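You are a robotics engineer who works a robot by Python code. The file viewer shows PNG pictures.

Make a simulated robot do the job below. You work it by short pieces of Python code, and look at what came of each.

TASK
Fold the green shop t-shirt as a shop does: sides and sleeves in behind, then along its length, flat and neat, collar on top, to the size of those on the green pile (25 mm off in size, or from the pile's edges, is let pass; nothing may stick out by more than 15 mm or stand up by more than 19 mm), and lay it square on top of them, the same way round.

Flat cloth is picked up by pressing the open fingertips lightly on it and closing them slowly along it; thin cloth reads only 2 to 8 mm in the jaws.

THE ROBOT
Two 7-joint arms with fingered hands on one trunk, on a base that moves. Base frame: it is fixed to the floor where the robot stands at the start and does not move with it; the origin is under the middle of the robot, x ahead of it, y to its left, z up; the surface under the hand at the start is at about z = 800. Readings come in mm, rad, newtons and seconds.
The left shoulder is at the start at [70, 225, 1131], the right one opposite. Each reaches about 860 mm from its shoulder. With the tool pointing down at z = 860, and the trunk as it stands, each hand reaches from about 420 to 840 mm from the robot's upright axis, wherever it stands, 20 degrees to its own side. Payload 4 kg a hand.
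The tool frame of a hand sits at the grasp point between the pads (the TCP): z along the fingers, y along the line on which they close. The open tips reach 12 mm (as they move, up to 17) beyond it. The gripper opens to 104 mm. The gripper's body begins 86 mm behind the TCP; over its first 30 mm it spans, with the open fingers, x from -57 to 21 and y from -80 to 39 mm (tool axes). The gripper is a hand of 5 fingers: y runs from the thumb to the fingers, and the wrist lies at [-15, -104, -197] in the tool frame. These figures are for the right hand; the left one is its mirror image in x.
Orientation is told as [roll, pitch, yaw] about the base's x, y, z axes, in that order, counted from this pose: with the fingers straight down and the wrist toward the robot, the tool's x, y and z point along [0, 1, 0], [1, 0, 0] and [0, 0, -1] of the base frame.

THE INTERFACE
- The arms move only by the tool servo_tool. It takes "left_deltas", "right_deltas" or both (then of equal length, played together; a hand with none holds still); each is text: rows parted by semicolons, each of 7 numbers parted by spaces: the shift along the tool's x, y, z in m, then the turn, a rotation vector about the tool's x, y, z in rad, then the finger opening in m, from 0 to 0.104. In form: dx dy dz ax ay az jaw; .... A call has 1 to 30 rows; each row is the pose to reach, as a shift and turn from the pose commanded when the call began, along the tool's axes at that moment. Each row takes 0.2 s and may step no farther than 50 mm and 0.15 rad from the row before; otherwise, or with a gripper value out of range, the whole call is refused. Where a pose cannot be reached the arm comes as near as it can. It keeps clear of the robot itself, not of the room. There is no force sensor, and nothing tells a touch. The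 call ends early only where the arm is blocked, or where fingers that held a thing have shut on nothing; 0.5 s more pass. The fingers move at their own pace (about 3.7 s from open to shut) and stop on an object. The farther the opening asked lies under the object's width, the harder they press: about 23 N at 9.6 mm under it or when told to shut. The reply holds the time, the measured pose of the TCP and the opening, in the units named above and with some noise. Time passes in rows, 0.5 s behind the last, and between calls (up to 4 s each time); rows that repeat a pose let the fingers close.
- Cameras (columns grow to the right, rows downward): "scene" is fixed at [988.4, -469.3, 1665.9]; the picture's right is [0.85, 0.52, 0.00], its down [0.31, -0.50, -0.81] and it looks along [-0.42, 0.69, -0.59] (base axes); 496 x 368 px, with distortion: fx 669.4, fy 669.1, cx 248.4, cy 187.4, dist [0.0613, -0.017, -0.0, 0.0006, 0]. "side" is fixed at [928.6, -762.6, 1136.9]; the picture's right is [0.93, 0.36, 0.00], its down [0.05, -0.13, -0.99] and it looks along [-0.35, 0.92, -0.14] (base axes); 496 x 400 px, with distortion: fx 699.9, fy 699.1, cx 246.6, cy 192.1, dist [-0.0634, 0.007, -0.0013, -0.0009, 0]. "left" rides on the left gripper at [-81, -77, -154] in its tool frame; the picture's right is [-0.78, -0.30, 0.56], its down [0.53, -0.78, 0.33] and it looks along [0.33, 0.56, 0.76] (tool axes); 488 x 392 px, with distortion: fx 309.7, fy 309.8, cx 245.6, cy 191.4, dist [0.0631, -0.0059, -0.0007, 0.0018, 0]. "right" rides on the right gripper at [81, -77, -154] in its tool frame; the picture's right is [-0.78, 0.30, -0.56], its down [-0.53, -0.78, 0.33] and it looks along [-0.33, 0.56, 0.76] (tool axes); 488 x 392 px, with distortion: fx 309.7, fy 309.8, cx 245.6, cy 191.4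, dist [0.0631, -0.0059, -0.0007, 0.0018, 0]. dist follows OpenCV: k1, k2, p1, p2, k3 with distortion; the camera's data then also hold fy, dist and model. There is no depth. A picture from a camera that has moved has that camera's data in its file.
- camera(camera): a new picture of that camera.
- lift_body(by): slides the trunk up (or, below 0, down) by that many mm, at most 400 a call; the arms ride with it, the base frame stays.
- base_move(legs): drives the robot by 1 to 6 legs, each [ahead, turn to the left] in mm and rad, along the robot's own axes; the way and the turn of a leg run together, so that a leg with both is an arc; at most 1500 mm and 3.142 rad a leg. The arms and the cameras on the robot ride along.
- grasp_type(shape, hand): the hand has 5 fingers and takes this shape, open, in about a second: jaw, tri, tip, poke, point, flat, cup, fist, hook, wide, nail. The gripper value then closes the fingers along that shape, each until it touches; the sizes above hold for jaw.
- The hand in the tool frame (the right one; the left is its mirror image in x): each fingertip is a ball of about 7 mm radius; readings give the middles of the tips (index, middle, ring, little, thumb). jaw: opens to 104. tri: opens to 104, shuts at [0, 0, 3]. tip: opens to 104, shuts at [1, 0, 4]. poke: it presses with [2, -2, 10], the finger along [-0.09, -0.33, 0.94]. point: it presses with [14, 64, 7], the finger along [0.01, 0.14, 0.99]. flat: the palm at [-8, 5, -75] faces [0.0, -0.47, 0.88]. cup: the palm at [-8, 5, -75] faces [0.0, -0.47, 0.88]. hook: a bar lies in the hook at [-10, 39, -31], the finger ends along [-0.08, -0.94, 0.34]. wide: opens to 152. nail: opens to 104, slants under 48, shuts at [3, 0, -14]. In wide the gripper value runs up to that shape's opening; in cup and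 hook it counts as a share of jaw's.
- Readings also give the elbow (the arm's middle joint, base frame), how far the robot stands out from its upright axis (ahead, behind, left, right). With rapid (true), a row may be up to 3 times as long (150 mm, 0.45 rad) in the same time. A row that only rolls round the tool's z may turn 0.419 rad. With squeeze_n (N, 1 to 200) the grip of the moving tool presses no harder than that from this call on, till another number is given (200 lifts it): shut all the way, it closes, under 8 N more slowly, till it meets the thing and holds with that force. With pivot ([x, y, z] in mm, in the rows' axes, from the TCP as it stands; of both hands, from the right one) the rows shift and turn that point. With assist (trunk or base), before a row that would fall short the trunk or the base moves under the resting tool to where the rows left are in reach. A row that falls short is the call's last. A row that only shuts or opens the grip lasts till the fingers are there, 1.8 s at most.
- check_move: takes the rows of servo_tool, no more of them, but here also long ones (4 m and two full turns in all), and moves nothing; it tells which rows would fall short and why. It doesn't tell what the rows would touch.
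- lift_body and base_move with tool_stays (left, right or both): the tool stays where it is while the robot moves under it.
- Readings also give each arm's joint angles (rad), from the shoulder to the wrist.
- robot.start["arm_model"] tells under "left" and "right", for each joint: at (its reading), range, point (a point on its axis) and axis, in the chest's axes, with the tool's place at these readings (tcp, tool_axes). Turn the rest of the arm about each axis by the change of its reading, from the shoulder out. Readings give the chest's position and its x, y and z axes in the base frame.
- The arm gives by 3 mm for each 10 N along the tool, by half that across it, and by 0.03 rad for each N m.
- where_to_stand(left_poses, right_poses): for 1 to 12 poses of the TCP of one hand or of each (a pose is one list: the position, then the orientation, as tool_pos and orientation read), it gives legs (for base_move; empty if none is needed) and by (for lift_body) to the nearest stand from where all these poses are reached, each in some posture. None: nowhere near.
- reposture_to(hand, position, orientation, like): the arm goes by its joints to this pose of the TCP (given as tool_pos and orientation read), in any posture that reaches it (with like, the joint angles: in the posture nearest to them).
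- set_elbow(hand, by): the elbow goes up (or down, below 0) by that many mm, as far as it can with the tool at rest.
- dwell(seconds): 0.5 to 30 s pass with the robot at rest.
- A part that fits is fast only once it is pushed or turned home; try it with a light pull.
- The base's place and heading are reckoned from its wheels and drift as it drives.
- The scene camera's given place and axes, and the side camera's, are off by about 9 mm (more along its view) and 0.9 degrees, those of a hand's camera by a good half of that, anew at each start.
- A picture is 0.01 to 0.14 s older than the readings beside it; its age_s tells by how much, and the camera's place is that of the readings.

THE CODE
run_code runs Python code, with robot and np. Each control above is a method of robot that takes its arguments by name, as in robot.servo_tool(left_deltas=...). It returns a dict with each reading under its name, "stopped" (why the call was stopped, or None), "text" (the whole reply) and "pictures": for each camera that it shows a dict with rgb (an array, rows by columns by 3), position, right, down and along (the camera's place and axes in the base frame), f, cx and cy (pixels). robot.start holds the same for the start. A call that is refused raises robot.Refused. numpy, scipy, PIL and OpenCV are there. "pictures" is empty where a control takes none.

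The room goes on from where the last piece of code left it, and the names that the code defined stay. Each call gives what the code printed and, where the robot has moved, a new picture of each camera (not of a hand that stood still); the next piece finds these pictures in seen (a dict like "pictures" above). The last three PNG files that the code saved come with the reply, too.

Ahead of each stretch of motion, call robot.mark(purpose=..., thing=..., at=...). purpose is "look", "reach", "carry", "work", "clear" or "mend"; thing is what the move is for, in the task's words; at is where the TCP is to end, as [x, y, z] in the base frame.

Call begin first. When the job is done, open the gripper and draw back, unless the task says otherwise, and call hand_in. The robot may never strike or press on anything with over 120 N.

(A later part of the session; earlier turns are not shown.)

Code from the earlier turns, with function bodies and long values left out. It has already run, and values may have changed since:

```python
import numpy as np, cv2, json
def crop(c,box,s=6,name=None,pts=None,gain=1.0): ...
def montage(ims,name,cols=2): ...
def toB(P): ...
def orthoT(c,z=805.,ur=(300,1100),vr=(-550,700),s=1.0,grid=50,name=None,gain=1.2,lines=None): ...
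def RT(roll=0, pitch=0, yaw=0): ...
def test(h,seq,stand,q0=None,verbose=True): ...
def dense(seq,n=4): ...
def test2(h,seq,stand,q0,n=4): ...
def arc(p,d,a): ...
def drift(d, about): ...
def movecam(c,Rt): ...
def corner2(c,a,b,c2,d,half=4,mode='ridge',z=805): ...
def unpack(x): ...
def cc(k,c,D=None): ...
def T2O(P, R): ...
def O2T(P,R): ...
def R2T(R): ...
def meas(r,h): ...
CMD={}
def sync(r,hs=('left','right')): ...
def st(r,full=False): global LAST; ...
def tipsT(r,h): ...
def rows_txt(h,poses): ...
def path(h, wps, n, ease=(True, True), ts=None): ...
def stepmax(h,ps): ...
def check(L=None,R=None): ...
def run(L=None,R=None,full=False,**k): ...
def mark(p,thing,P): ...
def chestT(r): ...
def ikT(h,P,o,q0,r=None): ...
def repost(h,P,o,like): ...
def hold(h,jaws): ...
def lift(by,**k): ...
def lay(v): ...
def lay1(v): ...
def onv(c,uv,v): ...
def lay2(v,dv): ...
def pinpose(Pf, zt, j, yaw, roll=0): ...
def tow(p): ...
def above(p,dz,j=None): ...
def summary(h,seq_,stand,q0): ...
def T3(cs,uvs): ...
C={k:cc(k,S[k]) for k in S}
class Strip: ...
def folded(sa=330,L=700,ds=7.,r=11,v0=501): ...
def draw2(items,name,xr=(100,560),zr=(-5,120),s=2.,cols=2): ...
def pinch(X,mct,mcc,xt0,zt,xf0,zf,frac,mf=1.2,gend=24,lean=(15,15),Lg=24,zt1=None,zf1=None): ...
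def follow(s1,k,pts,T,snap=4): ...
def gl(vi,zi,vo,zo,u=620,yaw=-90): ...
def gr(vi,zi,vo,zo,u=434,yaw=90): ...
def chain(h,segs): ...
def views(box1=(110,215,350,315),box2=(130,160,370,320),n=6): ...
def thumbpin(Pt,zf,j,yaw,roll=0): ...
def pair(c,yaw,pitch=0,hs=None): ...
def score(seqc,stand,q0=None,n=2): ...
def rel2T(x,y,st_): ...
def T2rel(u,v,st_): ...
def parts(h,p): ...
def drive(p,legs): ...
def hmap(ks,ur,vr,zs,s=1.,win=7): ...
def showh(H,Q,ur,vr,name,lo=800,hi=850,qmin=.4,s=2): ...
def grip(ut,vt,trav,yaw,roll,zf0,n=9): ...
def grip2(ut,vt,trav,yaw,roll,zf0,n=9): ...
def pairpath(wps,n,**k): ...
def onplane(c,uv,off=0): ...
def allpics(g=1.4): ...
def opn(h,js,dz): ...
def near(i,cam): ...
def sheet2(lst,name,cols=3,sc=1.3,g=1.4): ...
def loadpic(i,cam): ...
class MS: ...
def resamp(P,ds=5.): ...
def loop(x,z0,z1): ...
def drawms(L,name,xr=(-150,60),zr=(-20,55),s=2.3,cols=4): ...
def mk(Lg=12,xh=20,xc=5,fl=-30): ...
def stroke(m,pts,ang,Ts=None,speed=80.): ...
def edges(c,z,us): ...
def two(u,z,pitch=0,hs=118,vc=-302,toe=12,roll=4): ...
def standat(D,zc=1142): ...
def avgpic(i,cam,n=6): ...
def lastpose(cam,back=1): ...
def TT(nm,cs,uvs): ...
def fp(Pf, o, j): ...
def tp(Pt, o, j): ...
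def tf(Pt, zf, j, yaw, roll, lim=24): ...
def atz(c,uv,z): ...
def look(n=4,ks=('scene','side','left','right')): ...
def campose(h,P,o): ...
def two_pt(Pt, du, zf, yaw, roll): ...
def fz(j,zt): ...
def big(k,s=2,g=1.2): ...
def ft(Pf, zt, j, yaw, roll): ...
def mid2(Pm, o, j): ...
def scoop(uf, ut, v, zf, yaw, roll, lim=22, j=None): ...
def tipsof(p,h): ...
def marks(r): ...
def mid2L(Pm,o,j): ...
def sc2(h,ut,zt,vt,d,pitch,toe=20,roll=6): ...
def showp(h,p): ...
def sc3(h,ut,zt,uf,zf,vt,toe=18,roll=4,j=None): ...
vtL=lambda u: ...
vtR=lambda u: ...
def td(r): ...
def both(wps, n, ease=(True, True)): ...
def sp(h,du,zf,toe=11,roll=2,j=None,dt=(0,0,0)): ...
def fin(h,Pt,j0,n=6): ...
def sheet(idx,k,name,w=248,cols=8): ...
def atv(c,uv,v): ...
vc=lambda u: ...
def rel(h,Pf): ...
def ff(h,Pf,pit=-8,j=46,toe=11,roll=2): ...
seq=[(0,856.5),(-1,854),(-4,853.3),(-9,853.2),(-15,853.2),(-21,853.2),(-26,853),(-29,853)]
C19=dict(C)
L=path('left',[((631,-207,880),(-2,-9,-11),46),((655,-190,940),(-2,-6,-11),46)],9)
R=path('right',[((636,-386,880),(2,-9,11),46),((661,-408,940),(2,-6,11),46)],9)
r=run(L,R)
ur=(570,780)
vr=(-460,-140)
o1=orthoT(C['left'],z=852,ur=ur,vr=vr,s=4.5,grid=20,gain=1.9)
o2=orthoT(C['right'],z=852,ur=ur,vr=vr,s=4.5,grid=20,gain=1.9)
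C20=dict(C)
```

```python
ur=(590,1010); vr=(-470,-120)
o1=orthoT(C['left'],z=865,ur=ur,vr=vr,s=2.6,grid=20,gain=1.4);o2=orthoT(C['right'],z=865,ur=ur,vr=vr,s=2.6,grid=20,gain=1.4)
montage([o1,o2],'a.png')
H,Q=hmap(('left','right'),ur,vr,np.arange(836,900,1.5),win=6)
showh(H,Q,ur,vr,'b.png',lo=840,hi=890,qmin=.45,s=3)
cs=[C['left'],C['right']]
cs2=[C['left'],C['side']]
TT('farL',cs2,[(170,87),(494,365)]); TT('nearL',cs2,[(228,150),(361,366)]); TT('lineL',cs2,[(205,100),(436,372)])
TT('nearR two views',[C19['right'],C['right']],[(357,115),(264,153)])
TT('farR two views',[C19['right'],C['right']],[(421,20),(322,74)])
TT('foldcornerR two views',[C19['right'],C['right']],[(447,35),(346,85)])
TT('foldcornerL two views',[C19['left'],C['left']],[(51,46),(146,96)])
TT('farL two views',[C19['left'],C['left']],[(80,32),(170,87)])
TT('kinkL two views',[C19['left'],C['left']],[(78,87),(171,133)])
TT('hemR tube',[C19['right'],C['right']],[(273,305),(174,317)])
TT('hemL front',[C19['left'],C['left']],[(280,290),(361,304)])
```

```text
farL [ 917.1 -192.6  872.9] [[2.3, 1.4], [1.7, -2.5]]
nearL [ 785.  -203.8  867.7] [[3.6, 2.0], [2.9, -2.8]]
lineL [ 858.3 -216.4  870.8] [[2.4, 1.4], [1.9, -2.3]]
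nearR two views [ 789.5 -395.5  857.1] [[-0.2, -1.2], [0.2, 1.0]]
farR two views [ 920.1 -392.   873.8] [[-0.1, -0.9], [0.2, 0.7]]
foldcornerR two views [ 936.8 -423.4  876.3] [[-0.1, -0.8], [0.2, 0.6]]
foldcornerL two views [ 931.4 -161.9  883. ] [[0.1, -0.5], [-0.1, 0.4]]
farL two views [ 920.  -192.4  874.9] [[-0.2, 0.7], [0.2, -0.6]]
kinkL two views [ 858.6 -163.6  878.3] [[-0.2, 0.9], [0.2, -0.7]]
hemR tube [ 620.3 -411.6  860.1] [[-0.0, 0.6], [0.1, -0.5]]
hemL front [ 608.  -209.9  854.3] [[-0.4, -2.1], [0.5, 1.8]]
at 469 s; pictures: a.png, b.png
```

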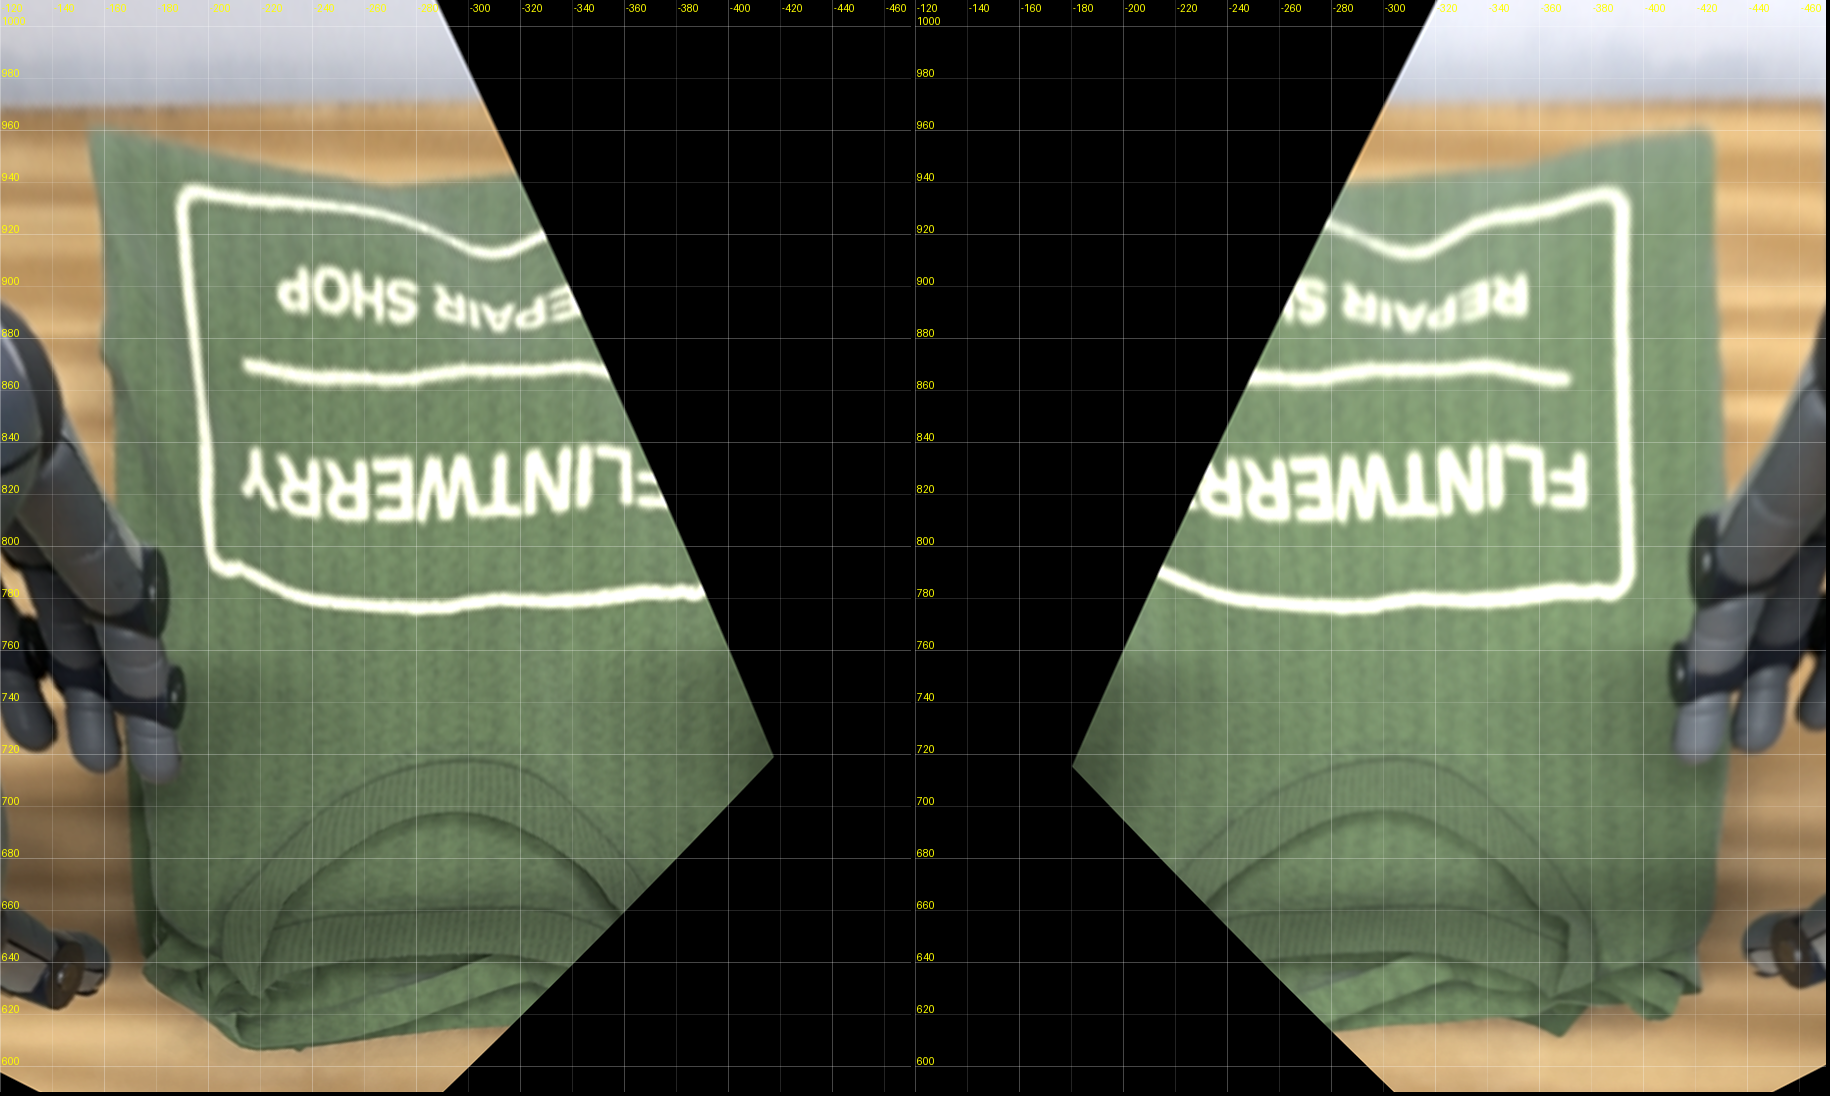

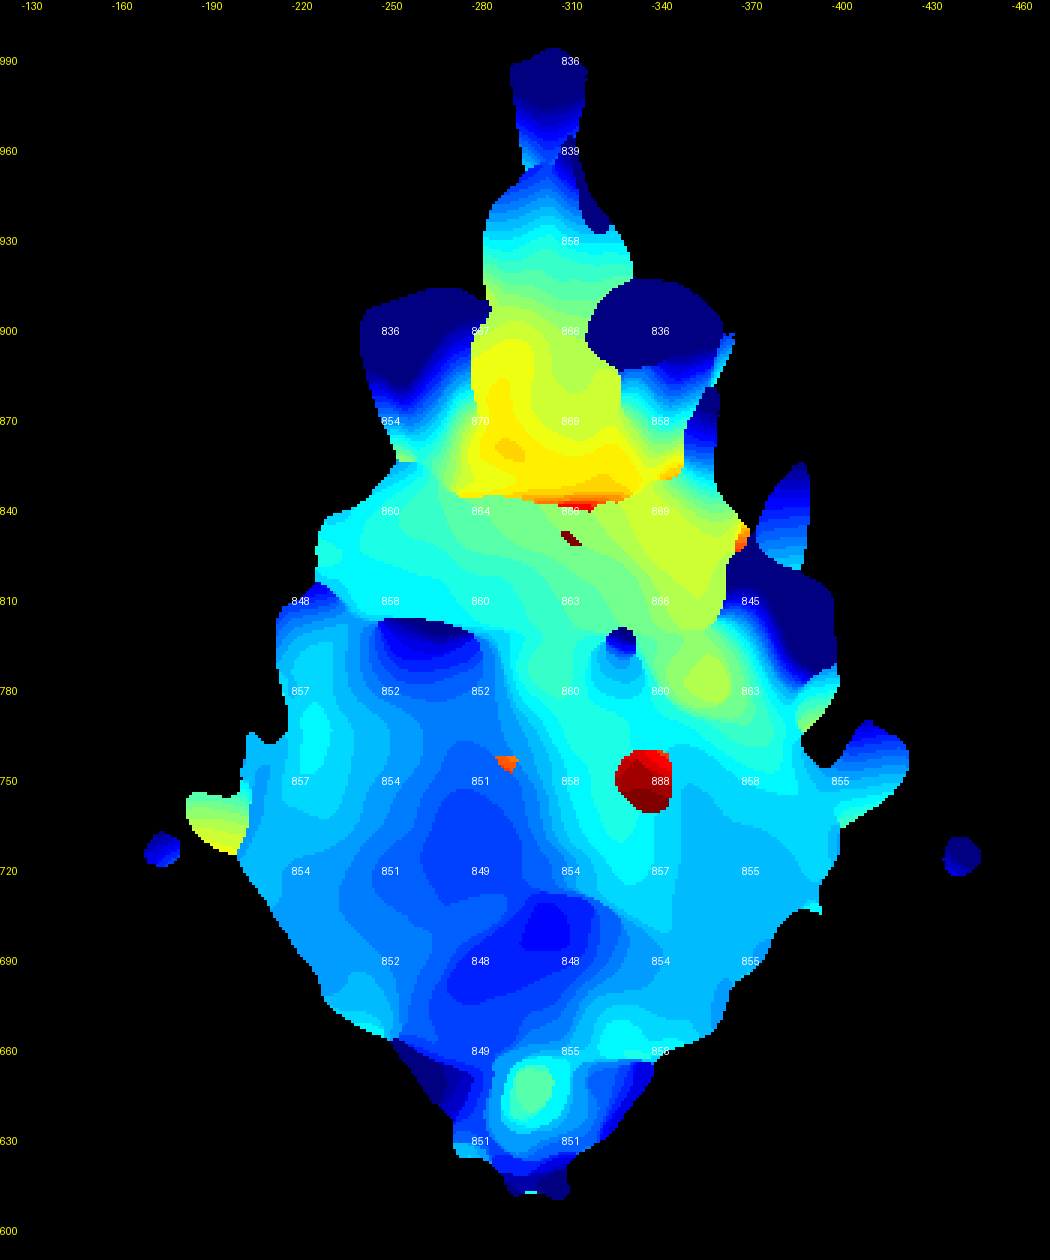

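```python
pL=tp((636,-190,880),(-2,20,-11),25); pR=tp((631,-410,880),(2,20,11),25)
L=path('left',[(pL[0],tuple(R2T(pL[1])),25)],9); R=path('right',[(pR[0],tuple(R2T(pR[1])),25)],9)
showp('left',pL); showp('right',pR); check(L,R)
mark('reach','green t-shirt, shoulder corners of the top half',(655,-299,860))
r=run(L,R)
for h in('left','right'): print(h,tipsT(r,h).round(1))
look(6)
crop(C['left'],(220,190,370,330),7,'a.png',gain=2.3); crop(C['right'],(120,190,270,330),7,'b.png',gain=2.1); crop(C['side'],(130,300,330,400),8,'c.png',gain=1.8)
```

```text
left [ 653.5 -193.3  889.5] 25.0 idx [ 672.  -203.1  892.9] mid [ 675.5 -186.5  892.4] th [ 636. -190.  880.]
right [ 648.5 -406.7  889.5] 25.0 idx [ 667.  -396.9  892.9] mid [ 670.5 -413.5  892.4] th [ 631. -410.  880.]
left 9 rows, max step 8.4 mm 0.076 rad
right 9 rows, max step 8.7 mm 0.076 rad
every row is in reach
left fingertips at the last pose, as now bent (base frame): [[709.0, -86.0, 897.0], [710.0, -69.0, 896.0], [709.0, -52.0, 900.0], [708.0, -37.0, 911.0], [652.0, -79.0, 877.0]]
right fingertips at the last pose, as now bent (base frame): [[736.0, -275.0, 897.0], [742.0, -291.0, 896.0], [748.0, -307.0, 900.0], [751.0, -322.0, 911.0], [684.0, -301.0, 877.0]]
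t 471.1 stopped None chest [ 192.3 -198.6 1138.2] hd -6.2
  left [ 652.  -193.1  889.6] [ -2.3  20.  -10.9] gap 24.1 meas-cmd [-1.5  0.2  0.1] q [ 1.4   0.6  -1.82  2.37  0.24 -1.61  1.8 ]
  right [ 647.5 -406.3  890.3] [ 1.7 20.  11. ] gap 25.2 meas-cmd [-1.   0.4  0.8] q [ 0.86  1.09 -1.19  2.39  0.31 -1.04  1.15]
left [[ 671.7 -203.3  891.4]
 [ 675.1 -186.8  892.1]
 [ 675.7 -168.5  894.9]
 [ 677.  -153.2  906.2]
 [ 633.7 -189.3  879.3]]
right [[ 665.5 -396.4  893. ]
 [ 669.2 -412.9  893.3]
 [ 672.1 -430.2  896. ]
 [ 672.3 -444.9  907.5]
 [ 630.6 -409.1  881.3]]
at 471 s; pictures: scene, right, left, side, a.png, b.png, c.png
```

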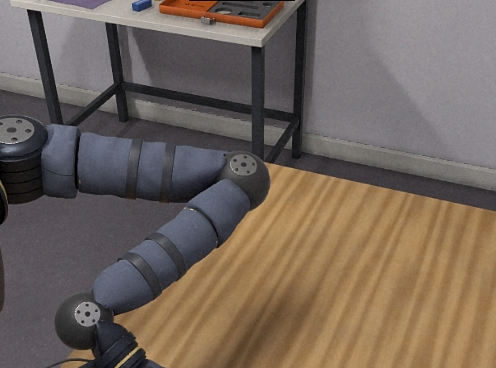

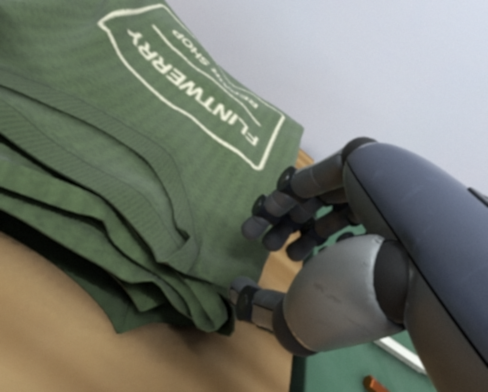

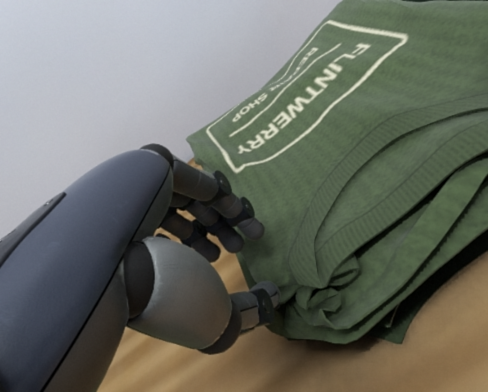

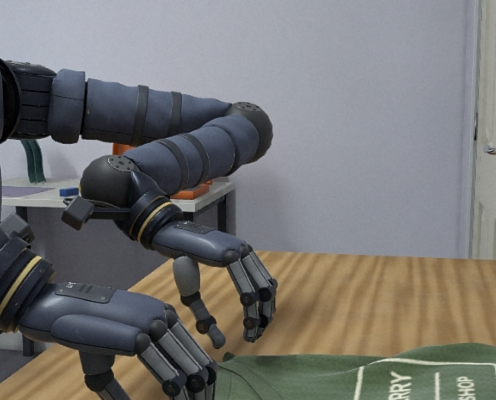

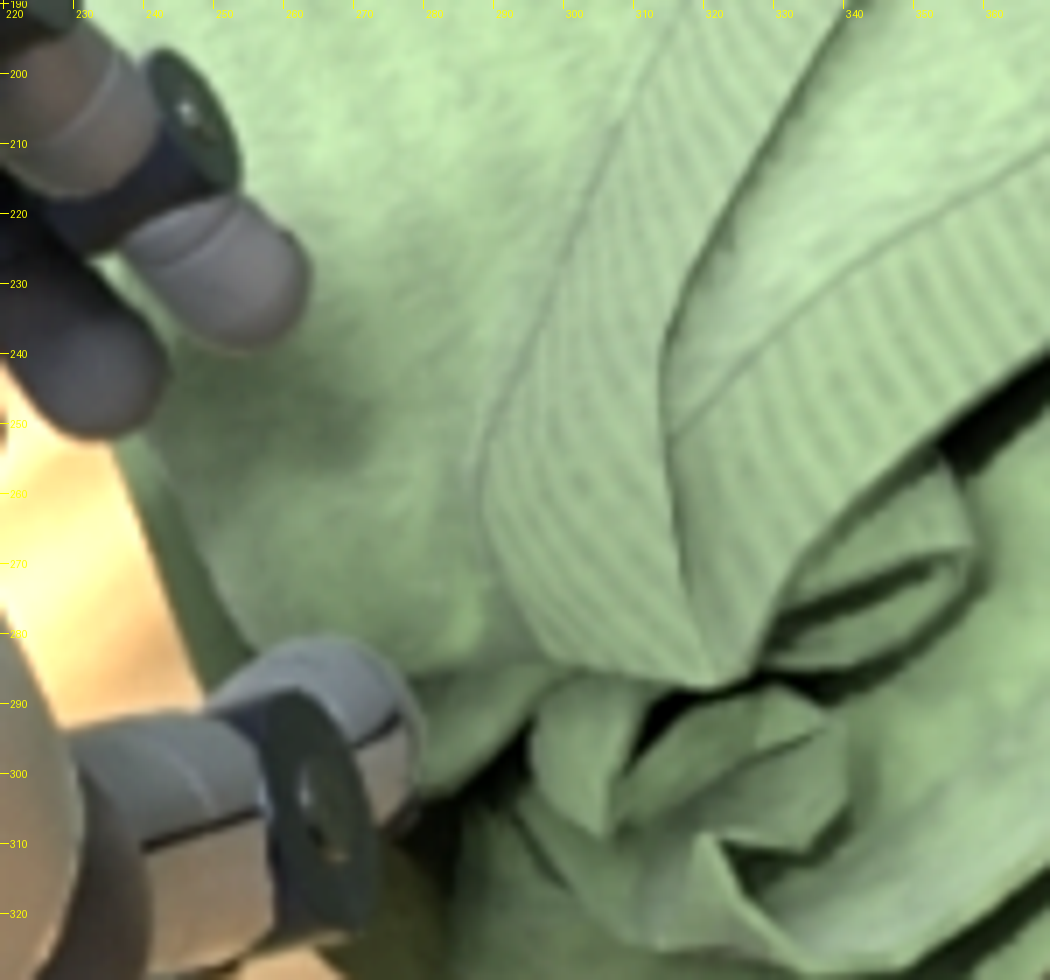

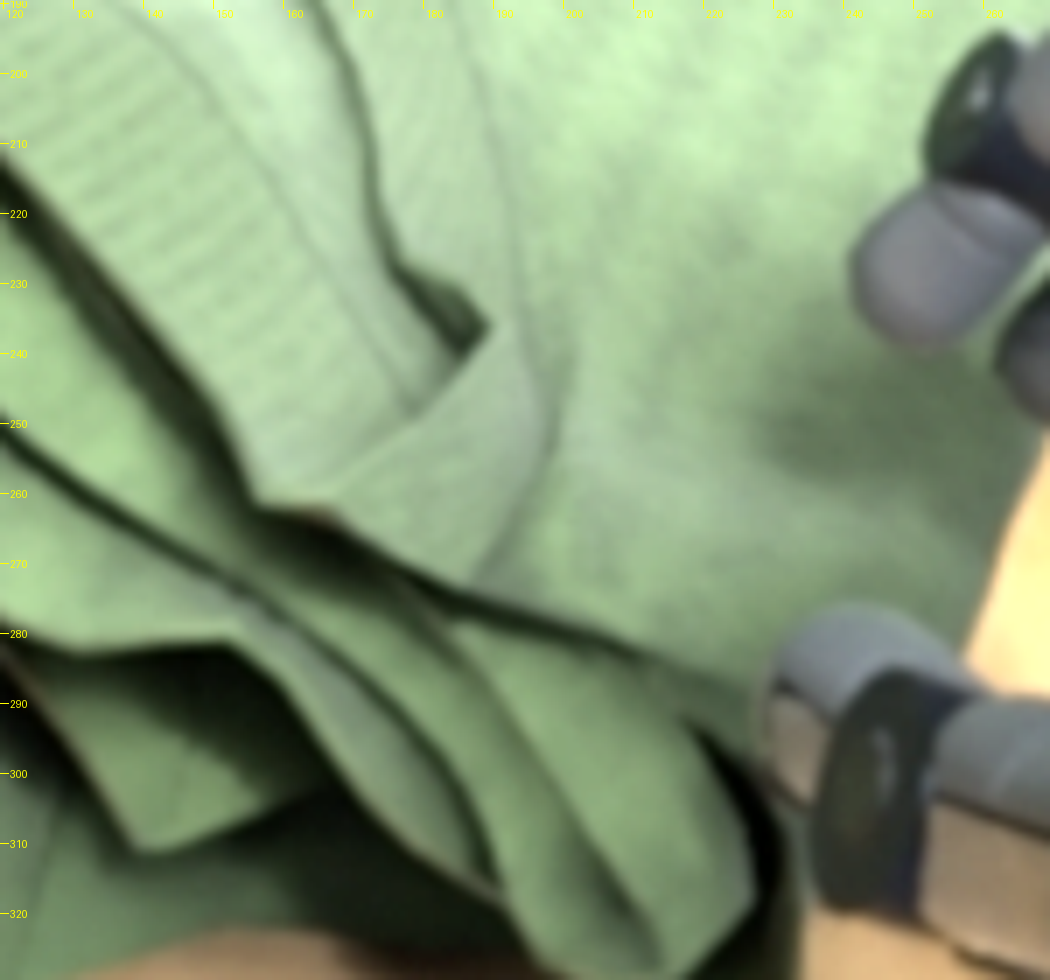

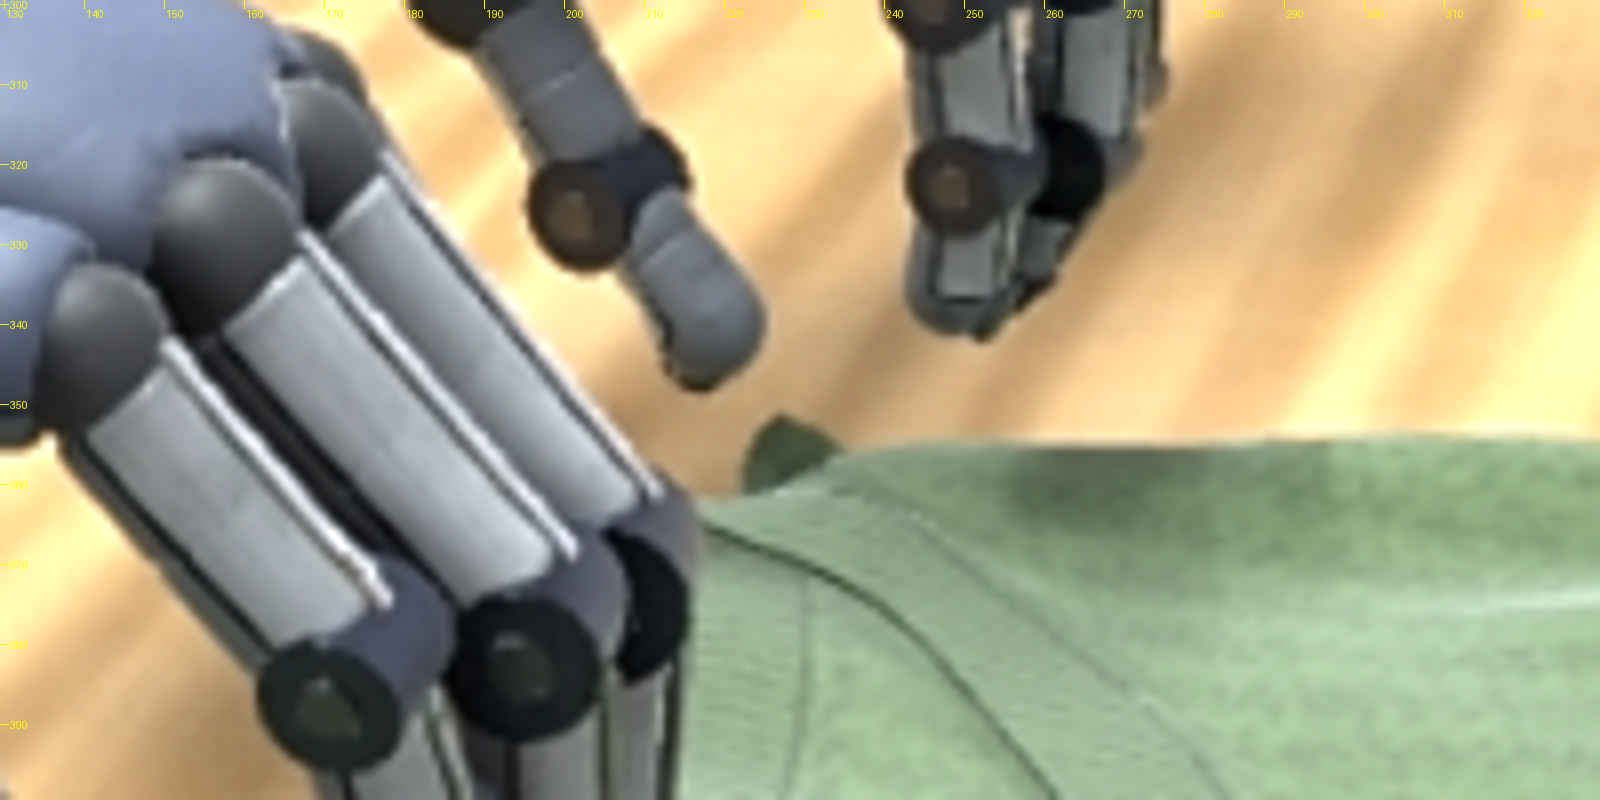

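```python
C21=dict(C)
l=[C20['left'],C['left']]; rr=[C20['right'],C['right']]
TT('neckL',l,[(347,276),(323,287.5)])
TT('seam/rib L',l,[(323,270.5),(298,284)])
TT('crumple corner',l,[(333,289),(306.5,309)])
TT('crumple peak',l,[(346.5,290),(320.5,309)])
TT('rib cross L',l,[(333,242),(315,252)])
TT('neckR',rr,[(128.5,269.5),(156.5,261.5)])
TT('seam/rib R',rr,[(155,276),(186,273)])
TT('rib kink R',rr,[(163,243),(189,236)])
TT('slit R',rr,[(184,290),(217,292)])
TT('tube R',rr,[(174,317),(214,329)])
TT('pile neck R',rr,[(118,291.5),(140,311)])
print('flap tip L by side cam',atv(C['side'],(227,351),-178), atv(C['side'],(235,356),-185))
```

```text
neckL [ 628.  -216.9  862.7] [[0.3, -0.2], [-0.4, 0.3]]
seam/rib L [ 642.1 -204.3  859.9] [[0.1, -0.1], [-0.2, 0.1]]
crumple corner [ 628.1 -200.9  855.5] [[0.1, -0.1], [-0.1, 0.1]]
crumple peak [ 621.6 -208.9  857.7] [[-0.1, 0.1], [0.1, -0.1]]
rib cross L [ 654.1 -224.1  860. ] [[-0.1, 0.1], [0.1, -0.1]]
neckR [ 625.9 -363.9  865.5] [[-0.4, -0.3], [0.5, 0.3]]
seam/rib R [ 633.4 -381.7  862.9] [[-0.3, -0.3], [0.4, 0.3]]
rib kink R [ 654.2 -370.9  866.5] [[-0.1, -0.1], [0.1, 0.1]]
slit R [ 638.9 -405.7  859.1] [[-1.0, -0.9], [1.4, 0.9]]
tube R [ 620.7 -413.2  855. ] [[-0.1, -0.1], [0.2, 0.1]]
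pile neck R [ 613.6 -372.8  839.7] [[1.6, 1.3], [-2.3, -1.5]]
flap tip L by side cam [ 634.9 -178.   861.3] [ 645.7 -185.   858.6]
at 471 s; pictures: none, as the robot has not moved
```

```python
def tpose(h,P,pit=20,j=25,toe=11,roll=2):
    s=1 if h=='right' else -1
    return tp(P,(s*roll,pit,s*toe),j)
tl=[(634.5,-193,875),(632,-198,867),(631,-201,859.5),(631.5,-202,855.3),(635,-202.6,854.6),(640,-203.5,854.8),(643,-204,855.2)]
tr=[(629,-405,876),(626.5,-398,868),(625.5,-394,860),(626,-393,855.6),(629.5,-392.4,855),(634.5,-391.5,855.2),(637.5,-391,855.6)]
L=[tpose('left',p) for p in tl]; R=[tpose('right',p) for p in tr]
check(L,R)
r=run(L,R)
for h in('left','right'): print(h,tipsT(r,h).round(1))
look(6)
crop(C['left'],(190,190,340,330),7,'a.png',gain=2.3); crop(C['right'],(150,190,300,330),7,'b.png',gain=2.1); crop(C['side'],(130,300,330,400),8,'c.png',gain=1.8)
```

```text
left 7 rows, max step 9.8 mm 0.000 rad
right 7 rows, max step 10.9 mm 0.000 rad
every row is in reach
left fingertips at the last pose, as now bent (base frame): [[710.0, -99.0, 868.0], [710.0, -82.0, 867.0], [709.0, -65.0, 871.0], [707.0, -49.0, 883.0], [671.0, -92.0, 855.0]]
right fingertips at the last pose, as now bent (base frame): [[729.0, -259.0, 869.0], [737.0, -274.0, 869.0], [741.0, -291.0, 872.0], [745.0, -305.0, 883.0], [698.0, -277.0, 856.0]]
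t 473.0 stopped None chest [ 192.2 -198.7 1137.4] hd -6.2
  left [ 659.8 -206.9  865.1] [ -2.2  20.  -11. ] gap 24.4 meas-cmd [-0.7  0.4  0.4] q [ 1.37  0.55 -1.85  2.29  0.2  -1.58  1.82]
  right [ 653.8 -387.6  865.7] [ 1.7 20.  11. ] gap 25.5 meas-cmd [-1.2  0.1  0.6] q [ 0.83  1.01 -1.24  2.34  0.22 -1.06  1.18]
left [[ 677.  -216.7  868.1]
 [ 682.3 -200.3  868.6]
 [ 683.5 -182.3  870.5]
 [ 684.9 -167.1  881.8]
 [ 642.7 -203.8  855.9]]
right [[ 671.8 -377.8  868.4]
 [ 675.5 -394.3  868.7]
 [ 678.3 -411.6  871.4]
 [ 678.6 -426.2  882.9]
 [ 636.2 -390.9  855.6]]
at 473 s; pictures: scene, right, left, side, a.png, b.png, c.png
```

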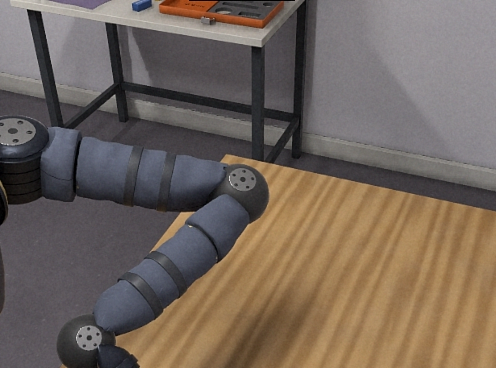

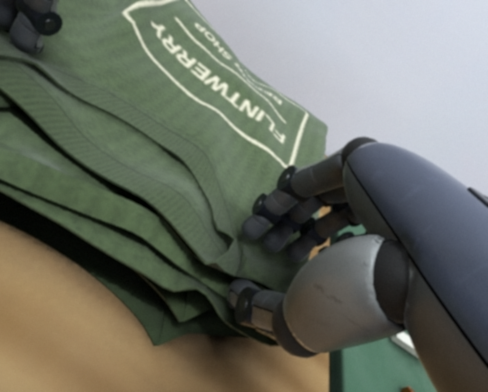

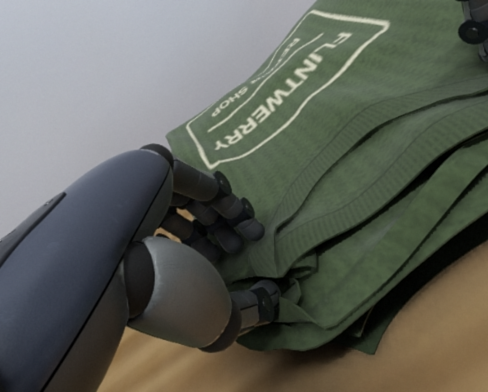

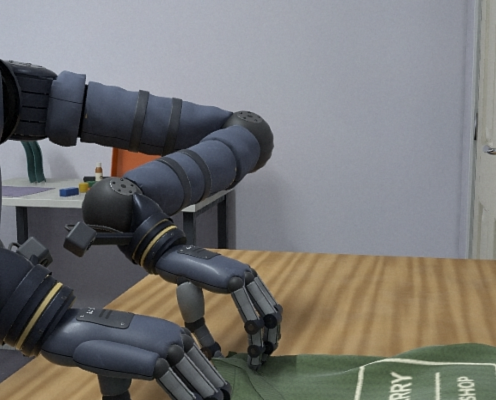

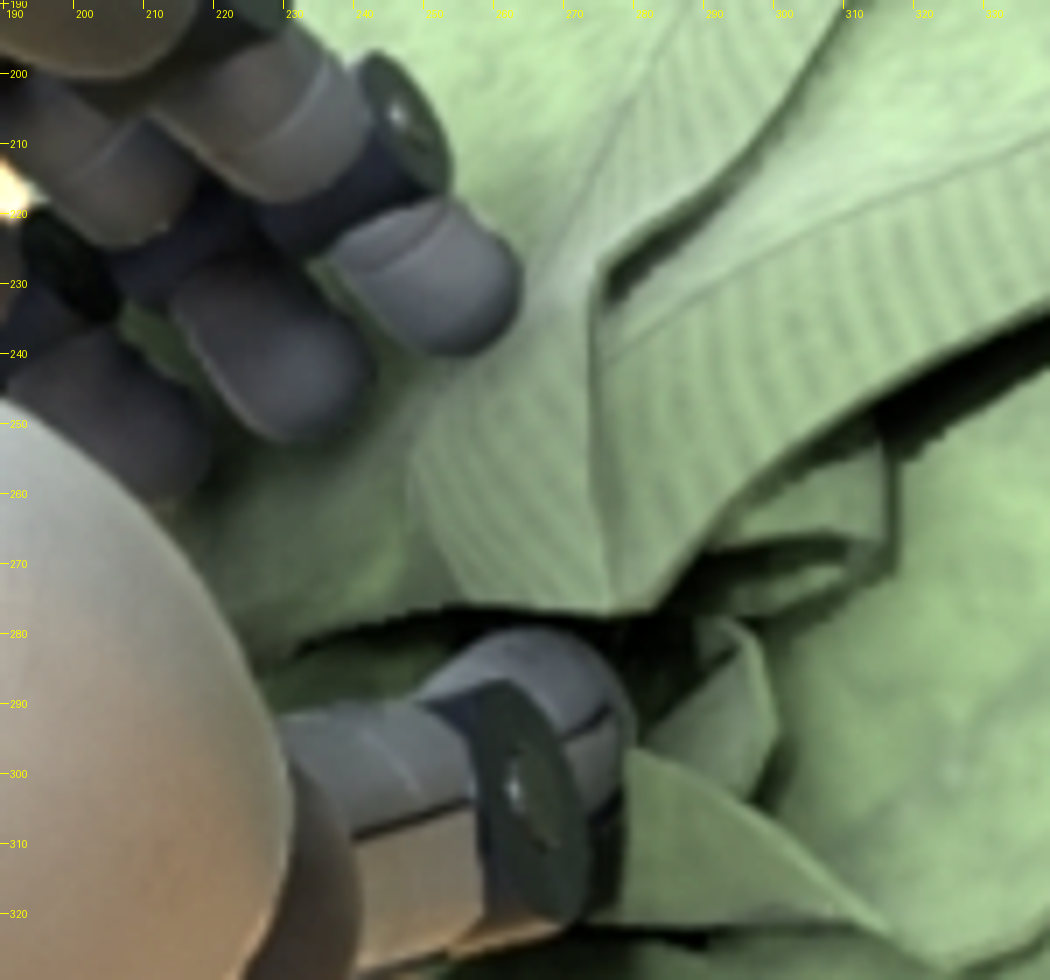

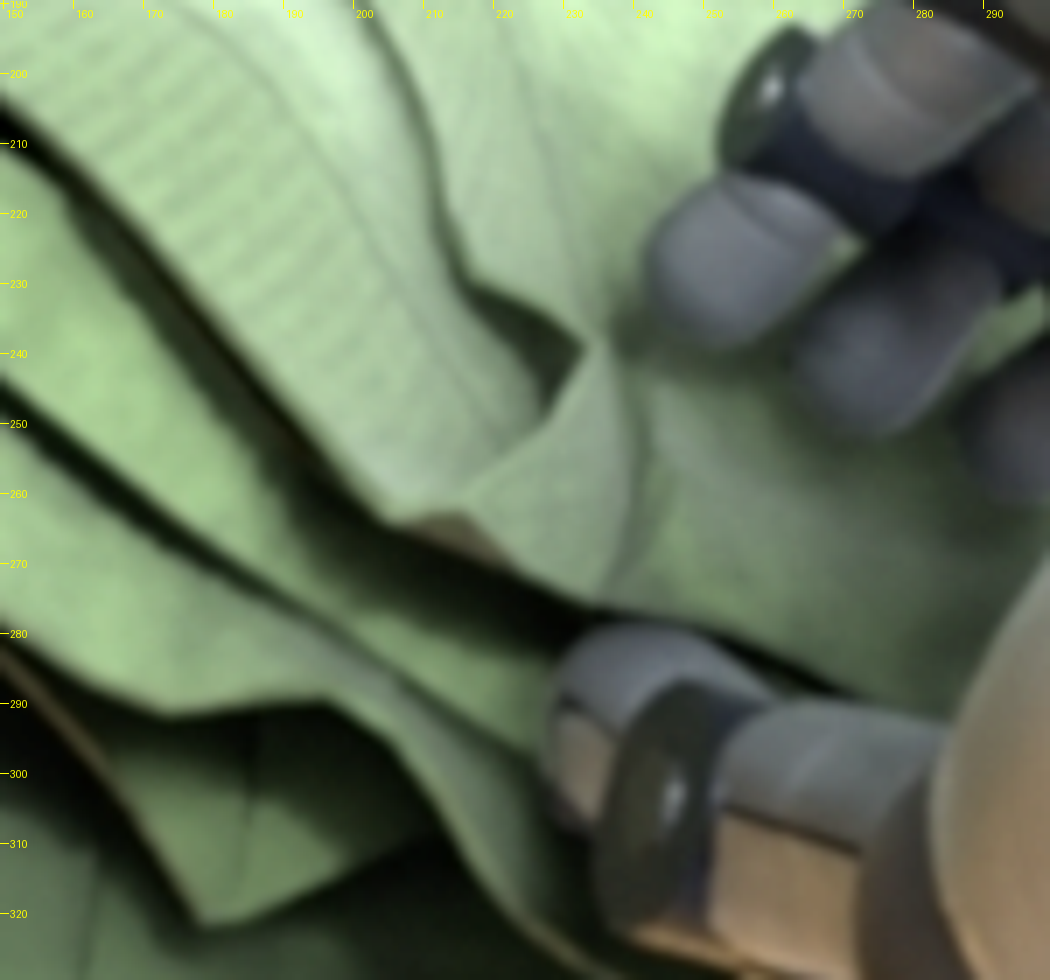

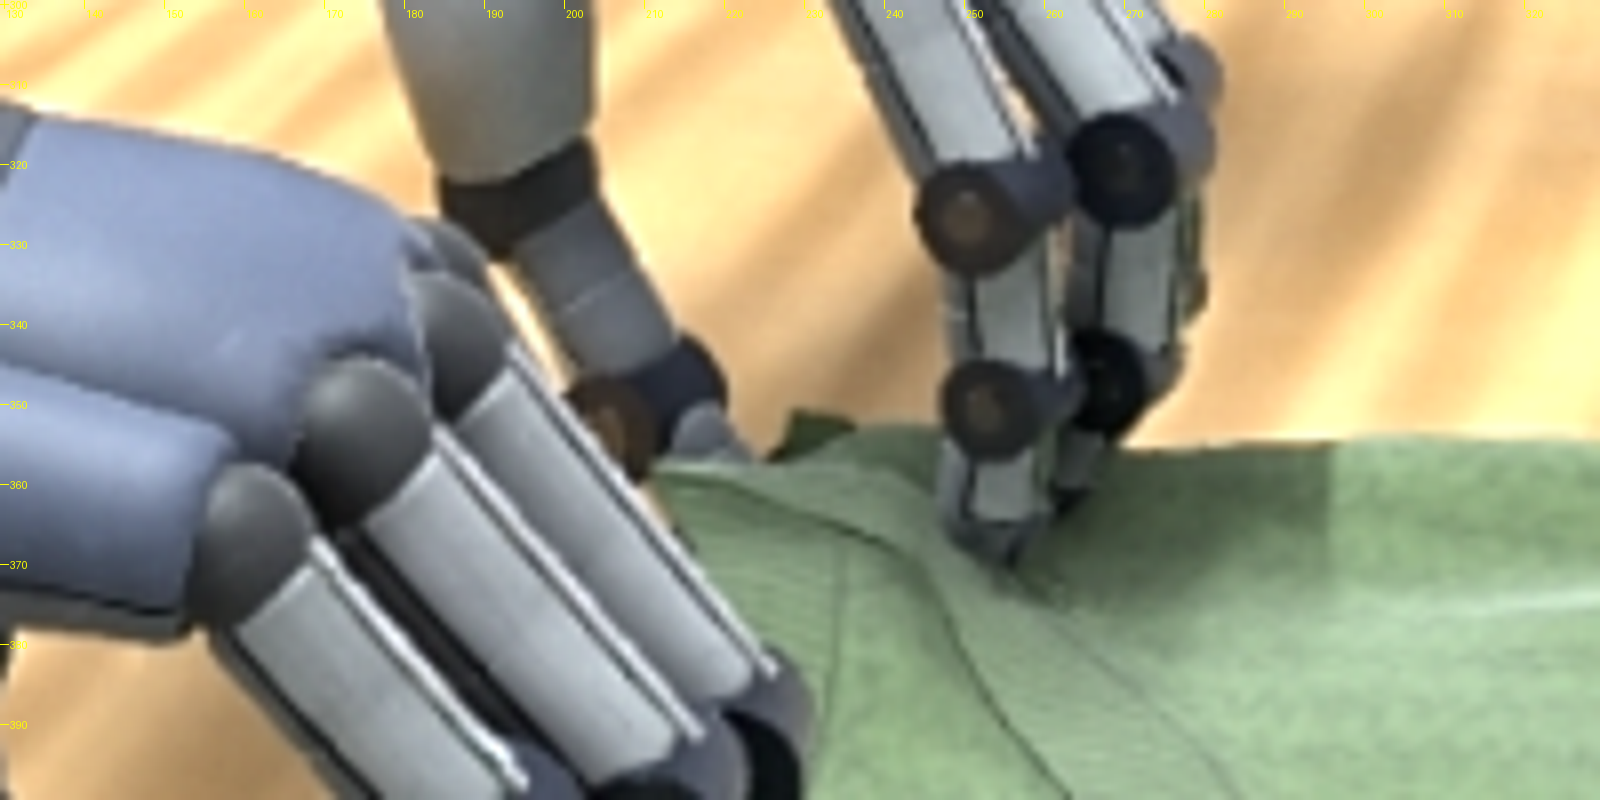

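```python
def close_to_fingers(h,p0,adv=6):
    P,R_,j=p0; out=[]; s=1 if h=='right' else -1
    fw=np.array([np.cos(np.radians(11)),s*np.sin(np.radians(11)),0])
    out.append((P+fw*adv*.5+[0,0,.3],R_,j)); P1=P+fw*adv+[0,0,.8]; out.append((P1,R_,j))
    for i,(jj,d) in enumerate([(19,2.5),(13.5,5),(0,7.5),(0,9.5),(0,10),(0,10),(0,10),(0,10)]):
        out.append((P1+R_[:,1]*d,R_,float(jj)))
    return out
L=close_to_fingers('left',CMD['left']); R=close_to_fingers('right',CMD['right'])
r=run(L,R,squeeze_n=14)
for h in('left','right'): print(h,tipsT(r,h).round(1))
print(td(r))
look(6)
crop(C['left'],(190,190,340,330),7,'a.png',gain=2.3); crop(C['right'],(150,190,300,330),7,'b.png',gain=2.1); crop(C['side'],(130,300,330,400),8,'c.png',gain=1.8)
```

```text
t 475.5 stopped None chest [ 192.2 -198.7 1137.7] hd -6.2
  left [ 674.9 -209.6  869.4] [ -2.2  20.  -10.9] gap 8.9 meas-cmd [-0.8  0.7  0.5] q [ 1.4   0.55 -1.85  2.26  0.22 -1.53  1.81]
  right [ 668.6 -385.   869.9] [ 1.8 20.  11. ] gap 0.0 meas-cmd [-1.5 -0.2  0.6] q [ 0.86  0.98 -1.23  2.3   0.25 -1.06  1.16]
left [[ 685.3 -217.8  869.8]
 [ 688.4 -201.   870.3]
 [ 688.2 -183.4  870.4]
 [ 687.7 -168.4  882.2]
 [ 668.5 -209.2  865.4]]
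right [[ 671.8 -378.2  867.7]
 [ 676.8 -394.2  866.9]
 [ 674.3 -411.6  868.4]
 [ 674.3 -427.1  880.4]
 [ 661.1 -387.2  861.8]]
[19.4, 15.2]
at 476 s; pictures: scene, right, left, side, a.png, b.png, c.png
```

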